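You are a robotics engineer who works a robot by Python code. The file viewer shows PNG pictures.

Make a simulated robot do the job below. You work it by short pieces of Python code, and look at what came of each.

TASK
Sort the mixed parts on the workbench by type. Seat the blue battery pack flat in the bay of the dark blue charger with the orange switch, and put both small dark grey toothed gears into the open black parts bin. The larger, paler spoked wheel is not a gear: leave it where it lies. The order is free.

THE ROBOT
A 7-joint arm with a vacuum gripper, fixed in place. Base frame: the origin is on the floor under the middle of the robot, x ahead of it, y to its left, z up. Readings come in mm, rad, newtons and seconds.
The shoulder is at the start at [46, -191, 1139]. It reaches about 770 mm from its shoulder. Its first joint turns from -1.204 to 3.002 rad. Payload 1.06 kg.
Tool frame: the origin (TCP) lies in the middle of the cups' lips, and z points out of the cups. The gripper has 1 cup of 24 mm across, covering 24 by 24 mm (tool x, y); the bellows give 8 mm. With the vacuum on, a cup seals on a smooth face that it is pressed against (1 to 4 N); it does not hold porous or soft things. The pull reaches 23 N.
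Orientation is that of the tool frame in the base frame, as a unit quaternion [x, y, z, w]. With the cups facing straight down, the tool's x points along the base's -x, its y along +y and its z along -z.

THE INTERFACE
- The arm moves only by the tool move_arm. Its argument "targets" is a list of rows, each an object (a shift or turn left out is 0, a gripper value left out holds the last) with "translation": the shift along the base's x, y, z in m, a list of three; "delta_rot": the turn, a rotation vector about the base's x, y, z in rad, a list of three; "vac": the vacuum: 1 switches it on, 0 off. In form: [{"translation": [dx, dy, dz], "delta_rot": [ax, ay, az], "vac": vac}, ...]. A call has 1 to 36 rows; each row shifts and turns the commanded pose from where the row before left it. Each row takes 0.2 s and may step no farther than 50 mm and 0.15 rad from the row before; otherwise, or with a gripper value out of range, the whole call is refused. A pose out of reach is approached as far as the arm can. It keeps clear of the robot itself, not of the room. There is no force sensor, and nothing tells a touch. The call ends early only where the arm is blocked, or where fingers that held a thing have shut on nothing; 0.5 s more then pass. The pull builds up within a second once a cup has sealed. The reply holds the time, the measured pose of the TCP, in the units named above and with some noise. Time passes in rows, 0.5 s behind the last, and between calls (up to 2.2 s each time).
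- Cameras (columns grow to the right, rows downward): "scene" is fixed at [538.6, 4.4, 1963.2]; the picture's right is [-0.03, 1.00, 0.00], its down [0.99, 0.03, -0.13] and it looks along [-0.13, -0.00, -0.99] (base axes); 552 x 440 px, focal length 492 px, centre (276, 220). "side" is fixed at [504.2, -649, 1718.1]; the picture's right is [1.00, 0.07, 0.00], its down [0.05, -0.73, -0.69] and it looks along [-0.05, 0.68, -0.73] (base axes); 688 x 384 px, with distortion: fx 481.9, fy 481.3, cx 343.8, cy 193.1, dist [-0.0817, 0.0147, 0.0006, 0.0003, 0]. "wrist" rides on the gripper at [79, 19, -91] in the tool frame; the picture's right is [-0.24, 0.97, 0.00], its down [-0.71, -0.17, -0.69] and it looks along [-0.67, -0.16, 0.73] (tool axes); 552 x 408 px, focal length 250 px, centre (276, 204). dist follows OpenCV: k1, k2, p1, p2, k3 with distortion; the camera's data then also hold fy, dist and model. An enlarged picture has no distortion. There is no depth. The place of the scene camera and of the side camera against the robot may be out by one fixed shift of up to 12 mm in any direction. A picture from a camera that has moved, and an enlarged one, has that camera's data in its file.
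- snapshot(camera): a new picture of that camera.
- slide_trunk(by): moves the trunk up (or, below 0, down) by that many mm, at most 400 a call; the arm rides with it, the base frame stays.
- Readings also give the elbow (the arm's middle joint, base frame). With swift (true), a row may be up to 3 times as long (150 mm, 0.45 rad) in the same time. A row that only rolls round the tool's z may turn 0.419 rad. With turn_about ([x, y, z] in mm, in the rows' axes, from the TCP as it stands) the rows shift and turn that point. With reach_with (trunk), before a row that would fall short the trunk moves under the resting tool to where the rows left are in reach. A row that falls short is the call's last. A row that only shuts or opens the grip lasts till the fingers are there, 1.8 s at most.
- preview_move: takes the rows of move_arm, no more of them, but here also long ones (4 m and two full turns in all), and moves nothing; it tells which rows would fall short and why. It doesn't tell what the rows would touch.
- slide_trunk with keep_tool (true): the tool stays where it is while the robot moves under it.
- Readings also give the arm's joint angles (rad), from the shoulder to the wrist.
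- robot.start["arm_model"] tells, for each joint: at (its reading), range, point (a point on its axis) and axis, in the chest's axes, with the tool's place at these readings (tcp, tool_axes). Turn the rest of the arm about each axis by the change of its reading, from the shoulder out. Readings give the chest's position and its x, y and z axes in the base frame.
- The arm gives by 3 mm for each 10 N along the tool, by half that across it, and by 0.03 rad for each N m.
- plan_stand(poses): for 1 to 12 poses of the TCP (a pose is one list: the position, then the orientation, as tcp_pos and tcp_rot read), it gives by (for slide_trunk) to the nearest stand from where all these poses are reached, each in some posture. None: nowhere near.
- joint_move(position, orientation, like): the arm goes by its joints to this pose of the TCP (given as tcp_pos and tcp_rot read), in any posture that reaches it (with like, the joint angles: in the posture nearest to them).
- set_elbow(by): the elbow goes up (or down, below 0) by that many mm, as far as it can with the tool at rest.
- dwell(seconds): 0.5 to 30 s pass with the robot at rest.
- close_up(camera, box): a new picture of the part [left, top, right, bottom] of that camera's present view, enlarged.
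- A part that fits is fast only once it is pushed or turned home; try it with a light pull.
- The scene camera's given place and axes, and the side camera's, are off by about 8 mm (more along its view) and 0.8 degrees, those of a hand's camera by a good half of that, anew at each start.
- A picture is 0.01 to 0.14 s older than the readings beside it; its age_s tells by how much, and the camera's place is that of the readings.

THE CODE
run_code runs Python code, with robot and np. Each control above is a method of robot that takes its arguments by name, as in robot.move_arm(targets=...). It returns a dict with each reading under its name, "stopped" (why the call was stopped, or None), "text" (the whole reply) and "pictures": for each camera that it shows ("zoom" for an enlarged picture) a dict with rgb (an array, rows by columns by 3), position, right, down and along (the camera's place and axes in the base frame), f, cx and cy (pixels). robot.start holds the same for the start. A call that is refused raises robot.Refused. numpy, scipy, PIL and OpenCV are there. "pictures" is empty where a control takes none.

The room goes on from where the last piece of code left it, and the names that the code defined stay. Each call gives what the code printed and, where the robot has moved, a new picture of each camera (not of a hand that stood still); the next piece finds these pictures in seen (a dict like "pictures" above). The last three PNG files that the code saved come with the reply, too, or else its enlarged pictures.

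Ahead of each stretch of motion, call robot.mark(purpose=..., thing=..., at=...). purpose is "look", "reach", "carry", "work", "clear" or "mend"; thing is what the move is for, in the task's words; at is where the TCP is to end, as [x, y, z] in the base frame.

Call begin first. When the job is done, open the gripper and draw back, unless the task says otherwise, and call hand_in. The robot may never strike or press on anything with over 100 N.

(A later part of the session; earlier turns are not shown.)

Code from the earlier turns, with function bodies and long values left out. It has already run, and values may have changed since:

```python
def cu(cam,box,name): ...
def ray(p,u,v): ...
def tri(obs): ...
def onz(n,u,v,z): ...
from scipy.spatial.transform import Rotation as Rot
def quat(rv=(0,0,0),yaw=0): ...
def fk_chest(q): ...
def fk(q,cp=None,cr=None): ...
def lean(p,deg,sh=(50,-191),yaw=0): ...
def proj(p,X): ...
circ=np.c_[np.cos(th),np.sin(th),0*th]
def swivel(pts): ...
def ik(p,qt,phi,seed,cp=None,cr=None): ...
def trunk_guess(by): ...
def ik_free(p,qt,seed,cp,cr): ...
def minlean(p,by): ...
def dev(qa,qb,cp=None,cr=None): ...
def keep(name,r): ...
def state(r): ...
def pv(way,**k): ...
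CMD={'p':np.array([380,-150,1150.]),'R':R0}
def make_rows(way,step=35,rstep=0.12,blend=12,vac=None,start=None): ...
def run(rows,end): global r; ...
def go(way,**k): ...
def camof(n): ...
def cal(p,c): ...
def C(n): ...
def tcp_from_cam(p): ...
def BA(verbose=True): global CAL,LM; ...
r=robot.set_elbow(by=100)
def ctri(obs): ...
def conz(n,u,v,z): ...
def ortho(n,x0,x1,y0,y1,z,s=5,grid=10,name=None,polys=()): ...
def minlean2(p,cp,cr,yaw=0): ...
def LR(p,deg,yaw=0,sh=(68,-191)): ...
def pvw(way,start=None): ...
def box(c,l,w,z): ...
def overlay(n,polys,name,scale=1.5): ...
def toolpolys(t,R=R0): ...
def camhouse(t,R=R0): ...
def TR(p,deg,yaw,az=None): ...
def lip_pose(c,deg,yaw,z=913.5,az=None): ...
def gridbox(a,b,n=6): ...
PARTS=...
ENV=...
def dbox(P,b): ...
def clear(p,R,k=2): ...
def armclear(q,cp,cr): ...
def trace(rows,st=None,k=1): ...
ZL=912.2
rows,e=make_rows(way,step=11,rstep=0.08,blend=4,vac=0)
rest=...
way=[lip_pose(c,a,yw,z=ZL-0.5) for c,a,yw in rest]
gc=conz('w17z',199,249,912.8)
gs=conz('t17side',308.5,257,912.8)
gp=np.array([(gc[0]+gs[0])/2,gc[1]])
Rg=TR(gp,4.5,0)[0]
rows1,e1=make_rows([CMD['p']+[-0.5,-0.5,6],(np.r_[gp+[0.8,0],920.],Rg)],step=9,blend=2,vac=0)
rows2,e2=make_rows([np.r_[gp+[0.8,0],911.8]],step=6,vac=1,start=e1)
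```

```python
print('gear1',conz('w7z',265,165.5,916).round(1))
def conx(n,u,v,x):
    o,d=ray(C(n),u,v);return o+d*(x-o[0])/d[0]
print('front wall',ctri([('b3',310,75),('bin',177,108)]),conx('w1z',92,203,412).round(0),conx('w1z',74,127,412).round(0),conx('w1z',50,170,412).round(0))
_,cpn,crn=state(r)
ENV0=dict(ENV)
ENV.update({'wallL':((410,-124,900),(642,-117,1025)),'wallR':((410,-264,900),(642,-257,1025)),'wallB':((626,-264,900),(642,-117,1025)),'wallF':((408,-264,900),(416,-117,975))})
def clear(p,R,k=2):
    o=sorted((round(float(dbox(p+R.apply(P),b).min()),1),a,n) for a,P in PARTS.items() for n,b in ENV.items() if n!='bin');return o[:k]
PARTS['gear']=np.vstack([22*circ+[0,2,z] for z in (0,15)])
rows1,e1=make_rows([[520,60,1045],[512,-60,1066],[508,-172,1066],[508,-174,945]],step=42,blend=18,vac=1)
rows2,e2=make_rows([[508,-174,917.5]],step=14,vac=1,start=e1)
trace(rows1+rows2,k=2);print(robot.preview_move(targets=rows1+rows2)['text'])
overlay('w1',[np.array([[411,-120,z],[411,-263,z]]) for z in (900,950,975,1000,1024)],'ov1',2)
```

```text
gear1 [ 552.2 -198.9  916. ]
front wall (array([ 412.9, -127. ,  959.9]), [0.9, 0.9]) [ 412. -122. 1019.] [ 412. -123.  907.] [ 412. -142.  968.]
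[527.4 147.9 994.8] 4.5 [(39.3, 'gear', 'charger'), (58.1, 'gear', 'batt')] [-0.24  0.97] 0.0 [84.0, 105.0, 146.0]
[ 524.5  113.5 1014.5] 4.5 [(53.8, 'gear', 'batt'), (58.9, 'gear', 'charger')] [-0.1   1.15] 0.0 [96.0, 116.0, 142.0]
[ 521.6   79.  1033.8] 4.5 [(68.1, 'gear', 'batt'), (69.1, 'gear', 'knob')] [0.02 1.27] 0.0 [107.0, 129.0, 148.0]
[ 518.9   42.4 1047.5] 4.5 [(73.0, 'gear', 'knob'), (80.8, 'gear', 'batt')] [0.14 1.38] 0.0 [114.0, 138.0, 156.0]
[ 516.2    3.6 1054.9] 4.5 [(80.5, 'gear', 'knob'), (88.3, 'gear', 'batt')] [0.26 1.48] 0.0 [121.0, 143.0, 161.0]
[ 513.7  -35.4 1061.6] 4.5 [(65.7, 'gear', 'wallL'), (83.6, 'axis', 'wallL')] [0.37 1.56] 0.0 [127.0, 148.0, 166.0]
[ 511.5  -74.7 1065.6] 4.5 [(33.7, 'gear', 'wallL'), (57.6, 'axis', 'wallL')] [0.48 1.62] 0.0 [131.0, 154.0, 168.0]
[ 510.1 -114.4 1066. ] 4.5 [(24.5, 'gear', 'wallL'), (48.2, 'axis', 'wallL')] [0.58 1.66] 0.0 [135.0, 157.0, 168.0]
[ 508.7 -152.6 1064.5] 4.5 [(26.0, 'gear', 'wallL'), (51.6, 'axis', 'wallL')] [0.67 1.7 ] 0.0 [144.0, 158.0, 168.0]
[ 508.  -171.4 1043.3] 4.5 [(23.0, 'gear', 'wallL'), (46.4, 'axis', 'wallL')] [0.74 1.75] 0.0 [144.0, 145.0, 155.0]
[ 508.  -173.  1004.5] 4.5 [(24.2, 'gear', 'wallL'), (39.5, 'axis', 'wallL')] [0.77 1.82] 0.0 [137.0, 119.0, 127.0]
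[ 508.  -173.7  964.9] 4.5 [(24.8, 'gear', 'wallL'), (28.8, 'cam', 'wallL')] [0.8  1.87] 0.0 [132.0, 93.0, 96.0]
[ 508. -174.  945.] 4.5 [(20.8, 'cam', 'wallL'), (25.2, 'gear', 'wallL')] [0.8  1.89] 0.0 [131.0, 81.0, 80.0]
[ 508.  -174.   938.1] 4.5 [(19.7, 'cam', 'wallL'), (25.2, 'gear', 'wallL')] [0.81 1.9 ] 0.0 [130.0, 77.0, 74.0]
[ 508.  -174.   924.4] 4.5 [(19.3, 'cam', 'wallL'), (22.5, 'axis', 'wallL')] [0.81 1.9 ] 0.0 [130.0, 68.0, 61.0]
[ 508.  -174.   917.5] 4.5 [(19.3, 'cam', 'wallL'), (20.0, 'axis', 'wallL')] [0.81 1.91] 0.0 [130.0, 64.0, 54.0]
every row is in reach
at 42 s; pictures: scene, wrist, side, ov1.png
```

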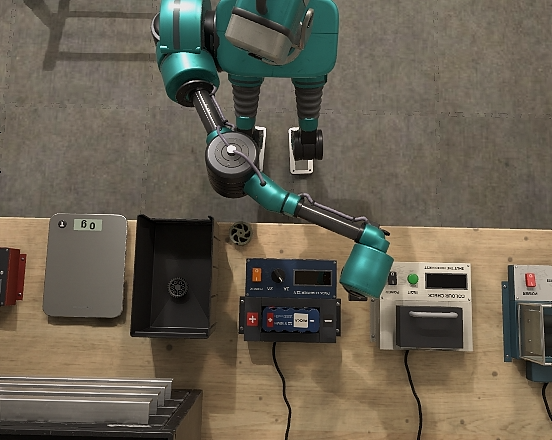

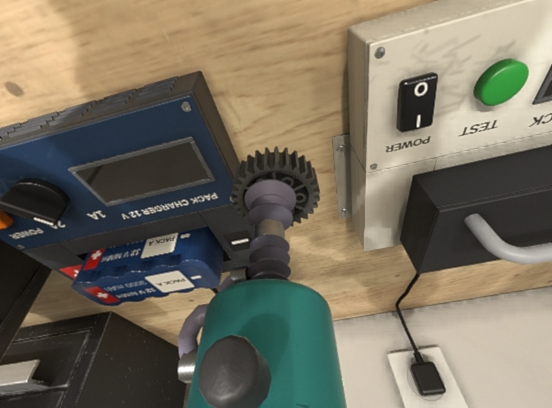

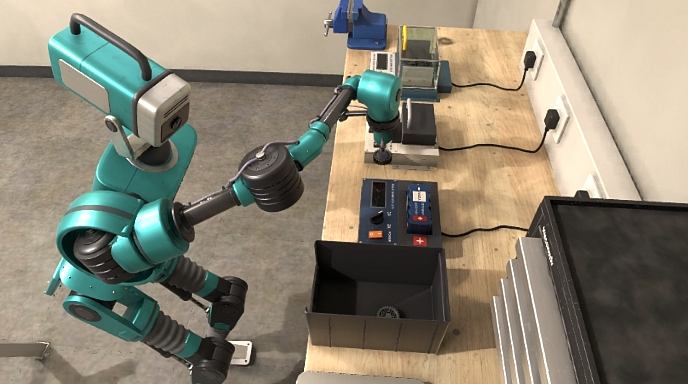

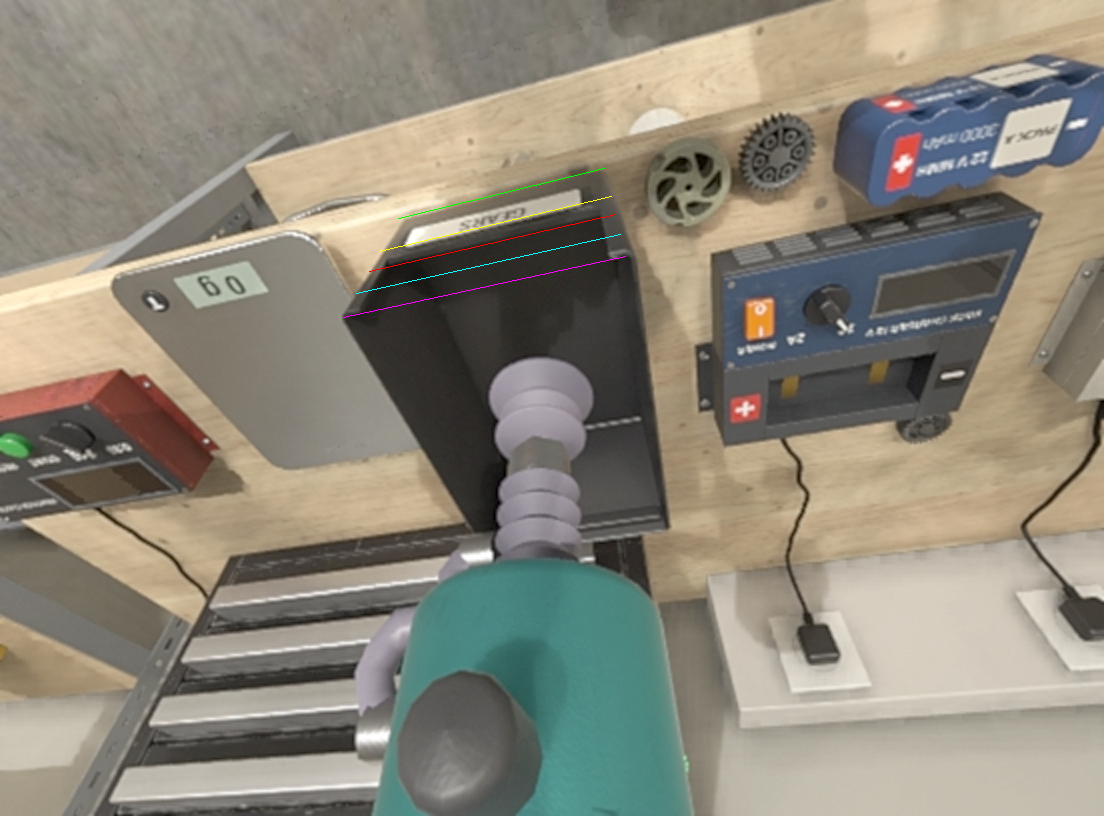

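```python
robot.mark(purpose='carry',thing='far small dark grey gear',at=[508,-174,917.5])
rows1,e1=make_rows([[520,60,1045],[512,-60,1066],[508,-172,1066],[508,-174,950]],step=42,blend=18,vac=1)
rows2,e2=make_rows([[508,-174,933]],step=18,vac=1,start=e1)
run(rows1+rows2,e2)
err=np.linalg.norm(np.array(r['tcp_pos'])-CMD['p']);re=(Rot.from_quat(r['tcp_rot'])*CMD['R'].inv()).magnitude();print(err,re)
if r['stopped'] is None and err<2.5 and re<0.012:
    go([[508,-174,917.3]],step=10,vac=1)
keep('w20',r);cu('side',[290,200,470,365],'bin3')
```

```text
t: 45.1
tcp_pos: [507.4, -172.8, 932.3]
tcp_rot: [-0.002, 0.999, 0.03, 0.025]
joint angles: [2.316, 0.81, -1.655, 1.904, 1.724, -1.52, 1.087]
elbow: [289.9, -390.0, 1098.8]
joints allow a turn about the tool's z of: [1.92, -4.014]
trunk travel left (down, up): [-348.0, 144.0]
chest position: [50.2, 0.3, 1062.8]
chest axes: [[0.8674, 0.0, -0.4975], [0.0, 1.0, 0.0], [0.4975, 0.0, 0.8674]] 
stopped None cmd [ 508. -174.  933.]
1.5132745950421767 0.004706560551761733
t: 46.0
tcp_pos: [507.4, -173.3, 917.0]
tcp_rot: [-0.001, 0.999, 0.029, 0.026]
joint angles: [2.286, 0.812, -1.665, 1.908, 1.695, -1.496, 1.089]
elbow: [291.5, -388.1, 1093.2]
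joints allow a turn about the tool's z of: [1.92, -4.014]
trunk travel left (down, up): [-348.0, 144.0]
chest position: [49.9, 0.4, 1062.9]
chest axes: [[0.8676, -0.0001, -0.4972], [0.0, 1.0, -0.0001], [0.4972, 0.0001, 0.8676]] 
stopped None cmd [ 508.  -174.   917.3]
bin3 (382, 688, 3) {'position': array([ 504.2, -649. , 1718.1]), 'right': array([0.9974, 0.0721, 0.    ]), 'down': array([ 0.0525, -0.726 , -0.6857]), 'along': array([-0.0494,  0.6839, -0.7279]), 'f': 1097.4, 'cx': 259.9, 'cy': -15.9, 'age_s': 0.033}
at 46 s; pictures: scene, wrist, side, bin3.png
```

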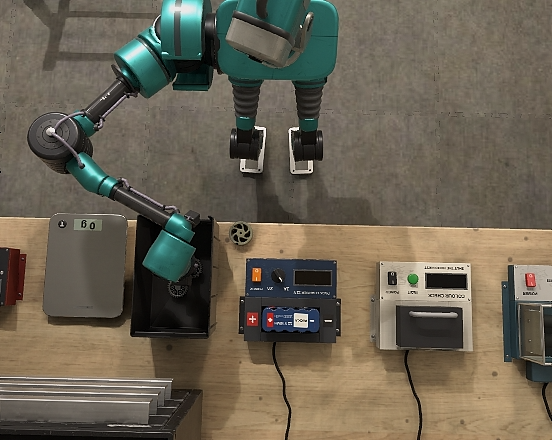

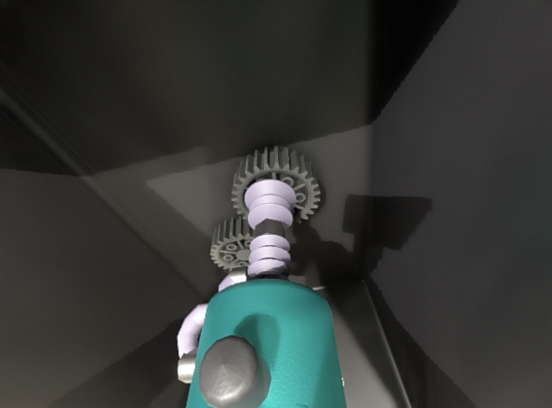

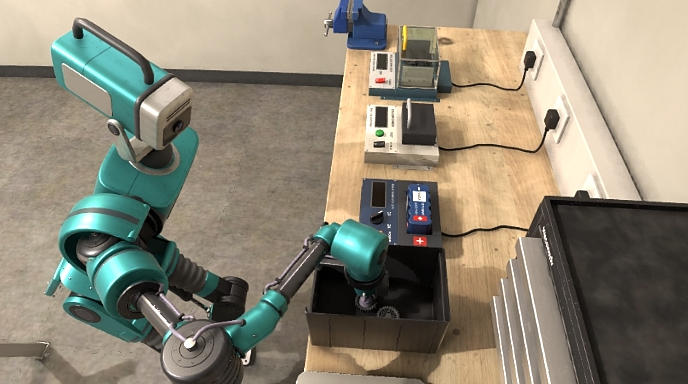

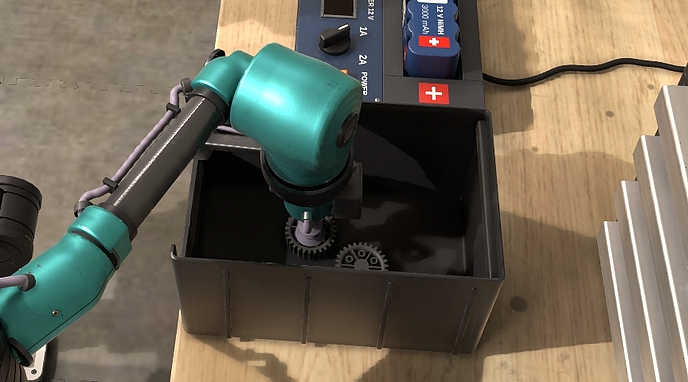

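```python
robot.mark(purpose='clear',thing='far small dark grey gear',at=[430,-172,1110])
rows,e=make_rows([[506,-175,1055],[430,-172,1110]],step=40,blend=15,vac=0)
run([{'vac':0}]*3+rows,e)
cu('scene',[120,195,360,385],'f1');cu('scene',[245,285,337,358],'f2');cu('side',[355,165,470,255],'f3')
```

```text
t: 48.9
tcp_pos: [428.2, -172.3, 1109.7]
tcp_rot: [-0.001, 0.999, 0.028, 0.028]
joint angles: [2.658, 0.827, -1.433, 1.92, 2.121, -1.857, 1.218]
elbow: [256.1, -393.1, 1175.6]
joints allow a turn about the tool's z of: [1.92, -4.189]
trunk travel left (down, up): [-348.0, 144.0]
chest position: [50.2, 0.3, 1063.2]
chest axes: [[0.8676, 0.0, -0.4972], [0.0, 1.0, 0.0], [0.4972, 0.0, 0.8676]] 
stopped None cmd [ 430. -172. 1110.]
f1 (440, 552, 3) {'position': array([ 538.6,    4.4, 1963.2]), 'right': array([-0.0325,  0.9995,  0.    ]), 'down': array([ 0.9907,  0.0322, -0.1319]), 'along': array([-0.1319, -0.0043, -0.9913]), 'f': 1130.8, 'cx': 358.8, 'cy': 59.0, 'age_s': 0.032}
f2 (440, 552, 3) {'position': array([ 538.6,    4.4, 1963.2]), 'right': array([-0.0325,  0.9995,  0.    ]), 'down': array([ 0.9907,  0.0322, -0.1319]), 'along': array([-0.1319, -0.0043, -0.9913]), 'f': 2949.9, 'cx': 186.0, 'cy': -389.0, 'age_s': 0.032}
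f3 (382, 688, 3) {'position': array([ 504.2, -649. , 1718.1]), 'right': array([0.9974, 0.0721, 0.    ]), 'down': array([ 0.0525, -0.726 , -0.6857]), 'along': array([-0.0494,  0.6839, -0.7279]), 'f': 2032.2, 'cx': 52.4, 'cy': 119.3, 'age_s': 0.026}
at 49 s; pictures: scene, wrist, side, f1.png, f2.png, f3.png
```

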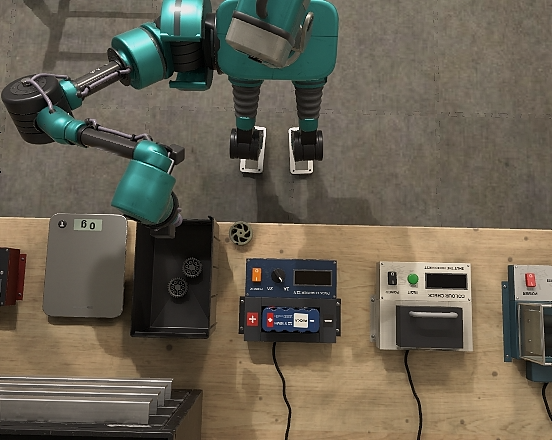

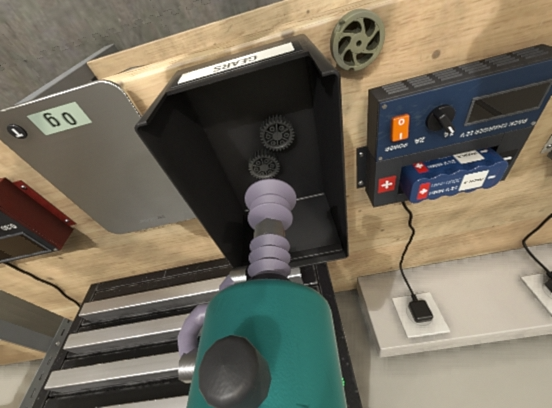

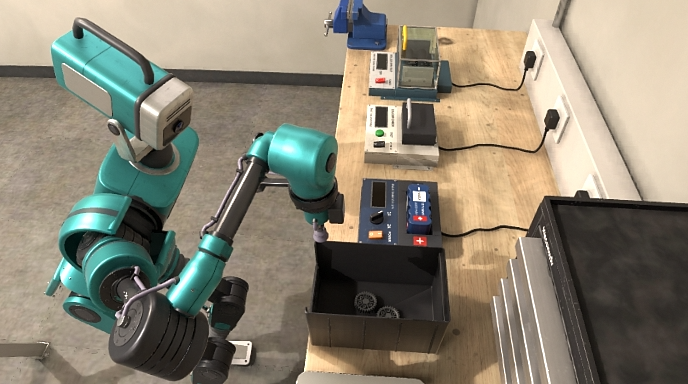

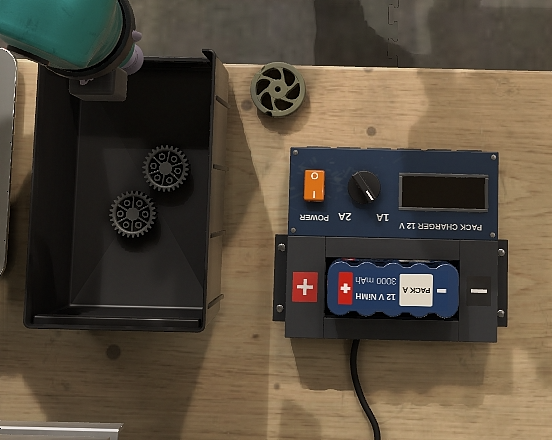

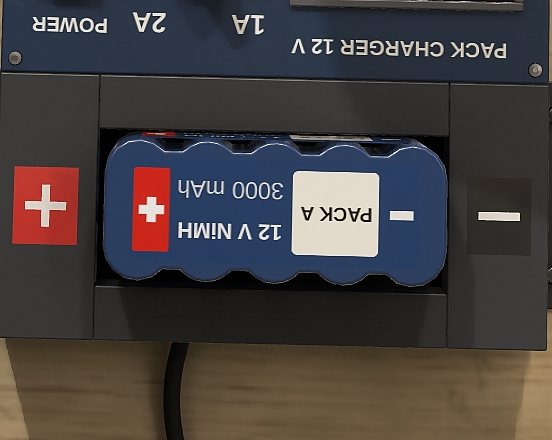

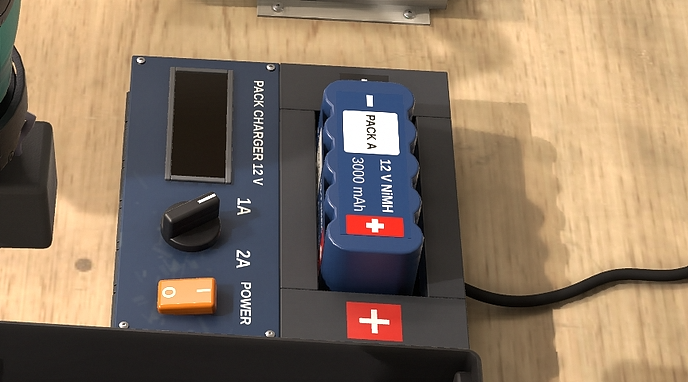

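```python
print('plus',ctri([('f2',151.5,209.5),('f3',374.5,225.5)]),'minus',ctri([('f2',401.5,215.5),('f3',370,101)]))
print('wheel',conz('f1',277.5,89.5,913.9).round(1),LM['wheel'].round(1))
print('bin far corner',conz('f1',203,329,1022).round(1))
```

```text
plus (array([609.2,  -1.2, 967. ]), [0.0, 0.0]) minus (array([609.5,  82.6, 966.8]), [0.2, 0.2])
wheel [430.8 -70.1 913.9] [430.5 -69.7 913.9]
bin far corner [ 640.6 -117.2 1022. ]
at 49 s; pictures: none, as the robot has not moved
```

Request:
hand_in()

```text
Handed in.
```

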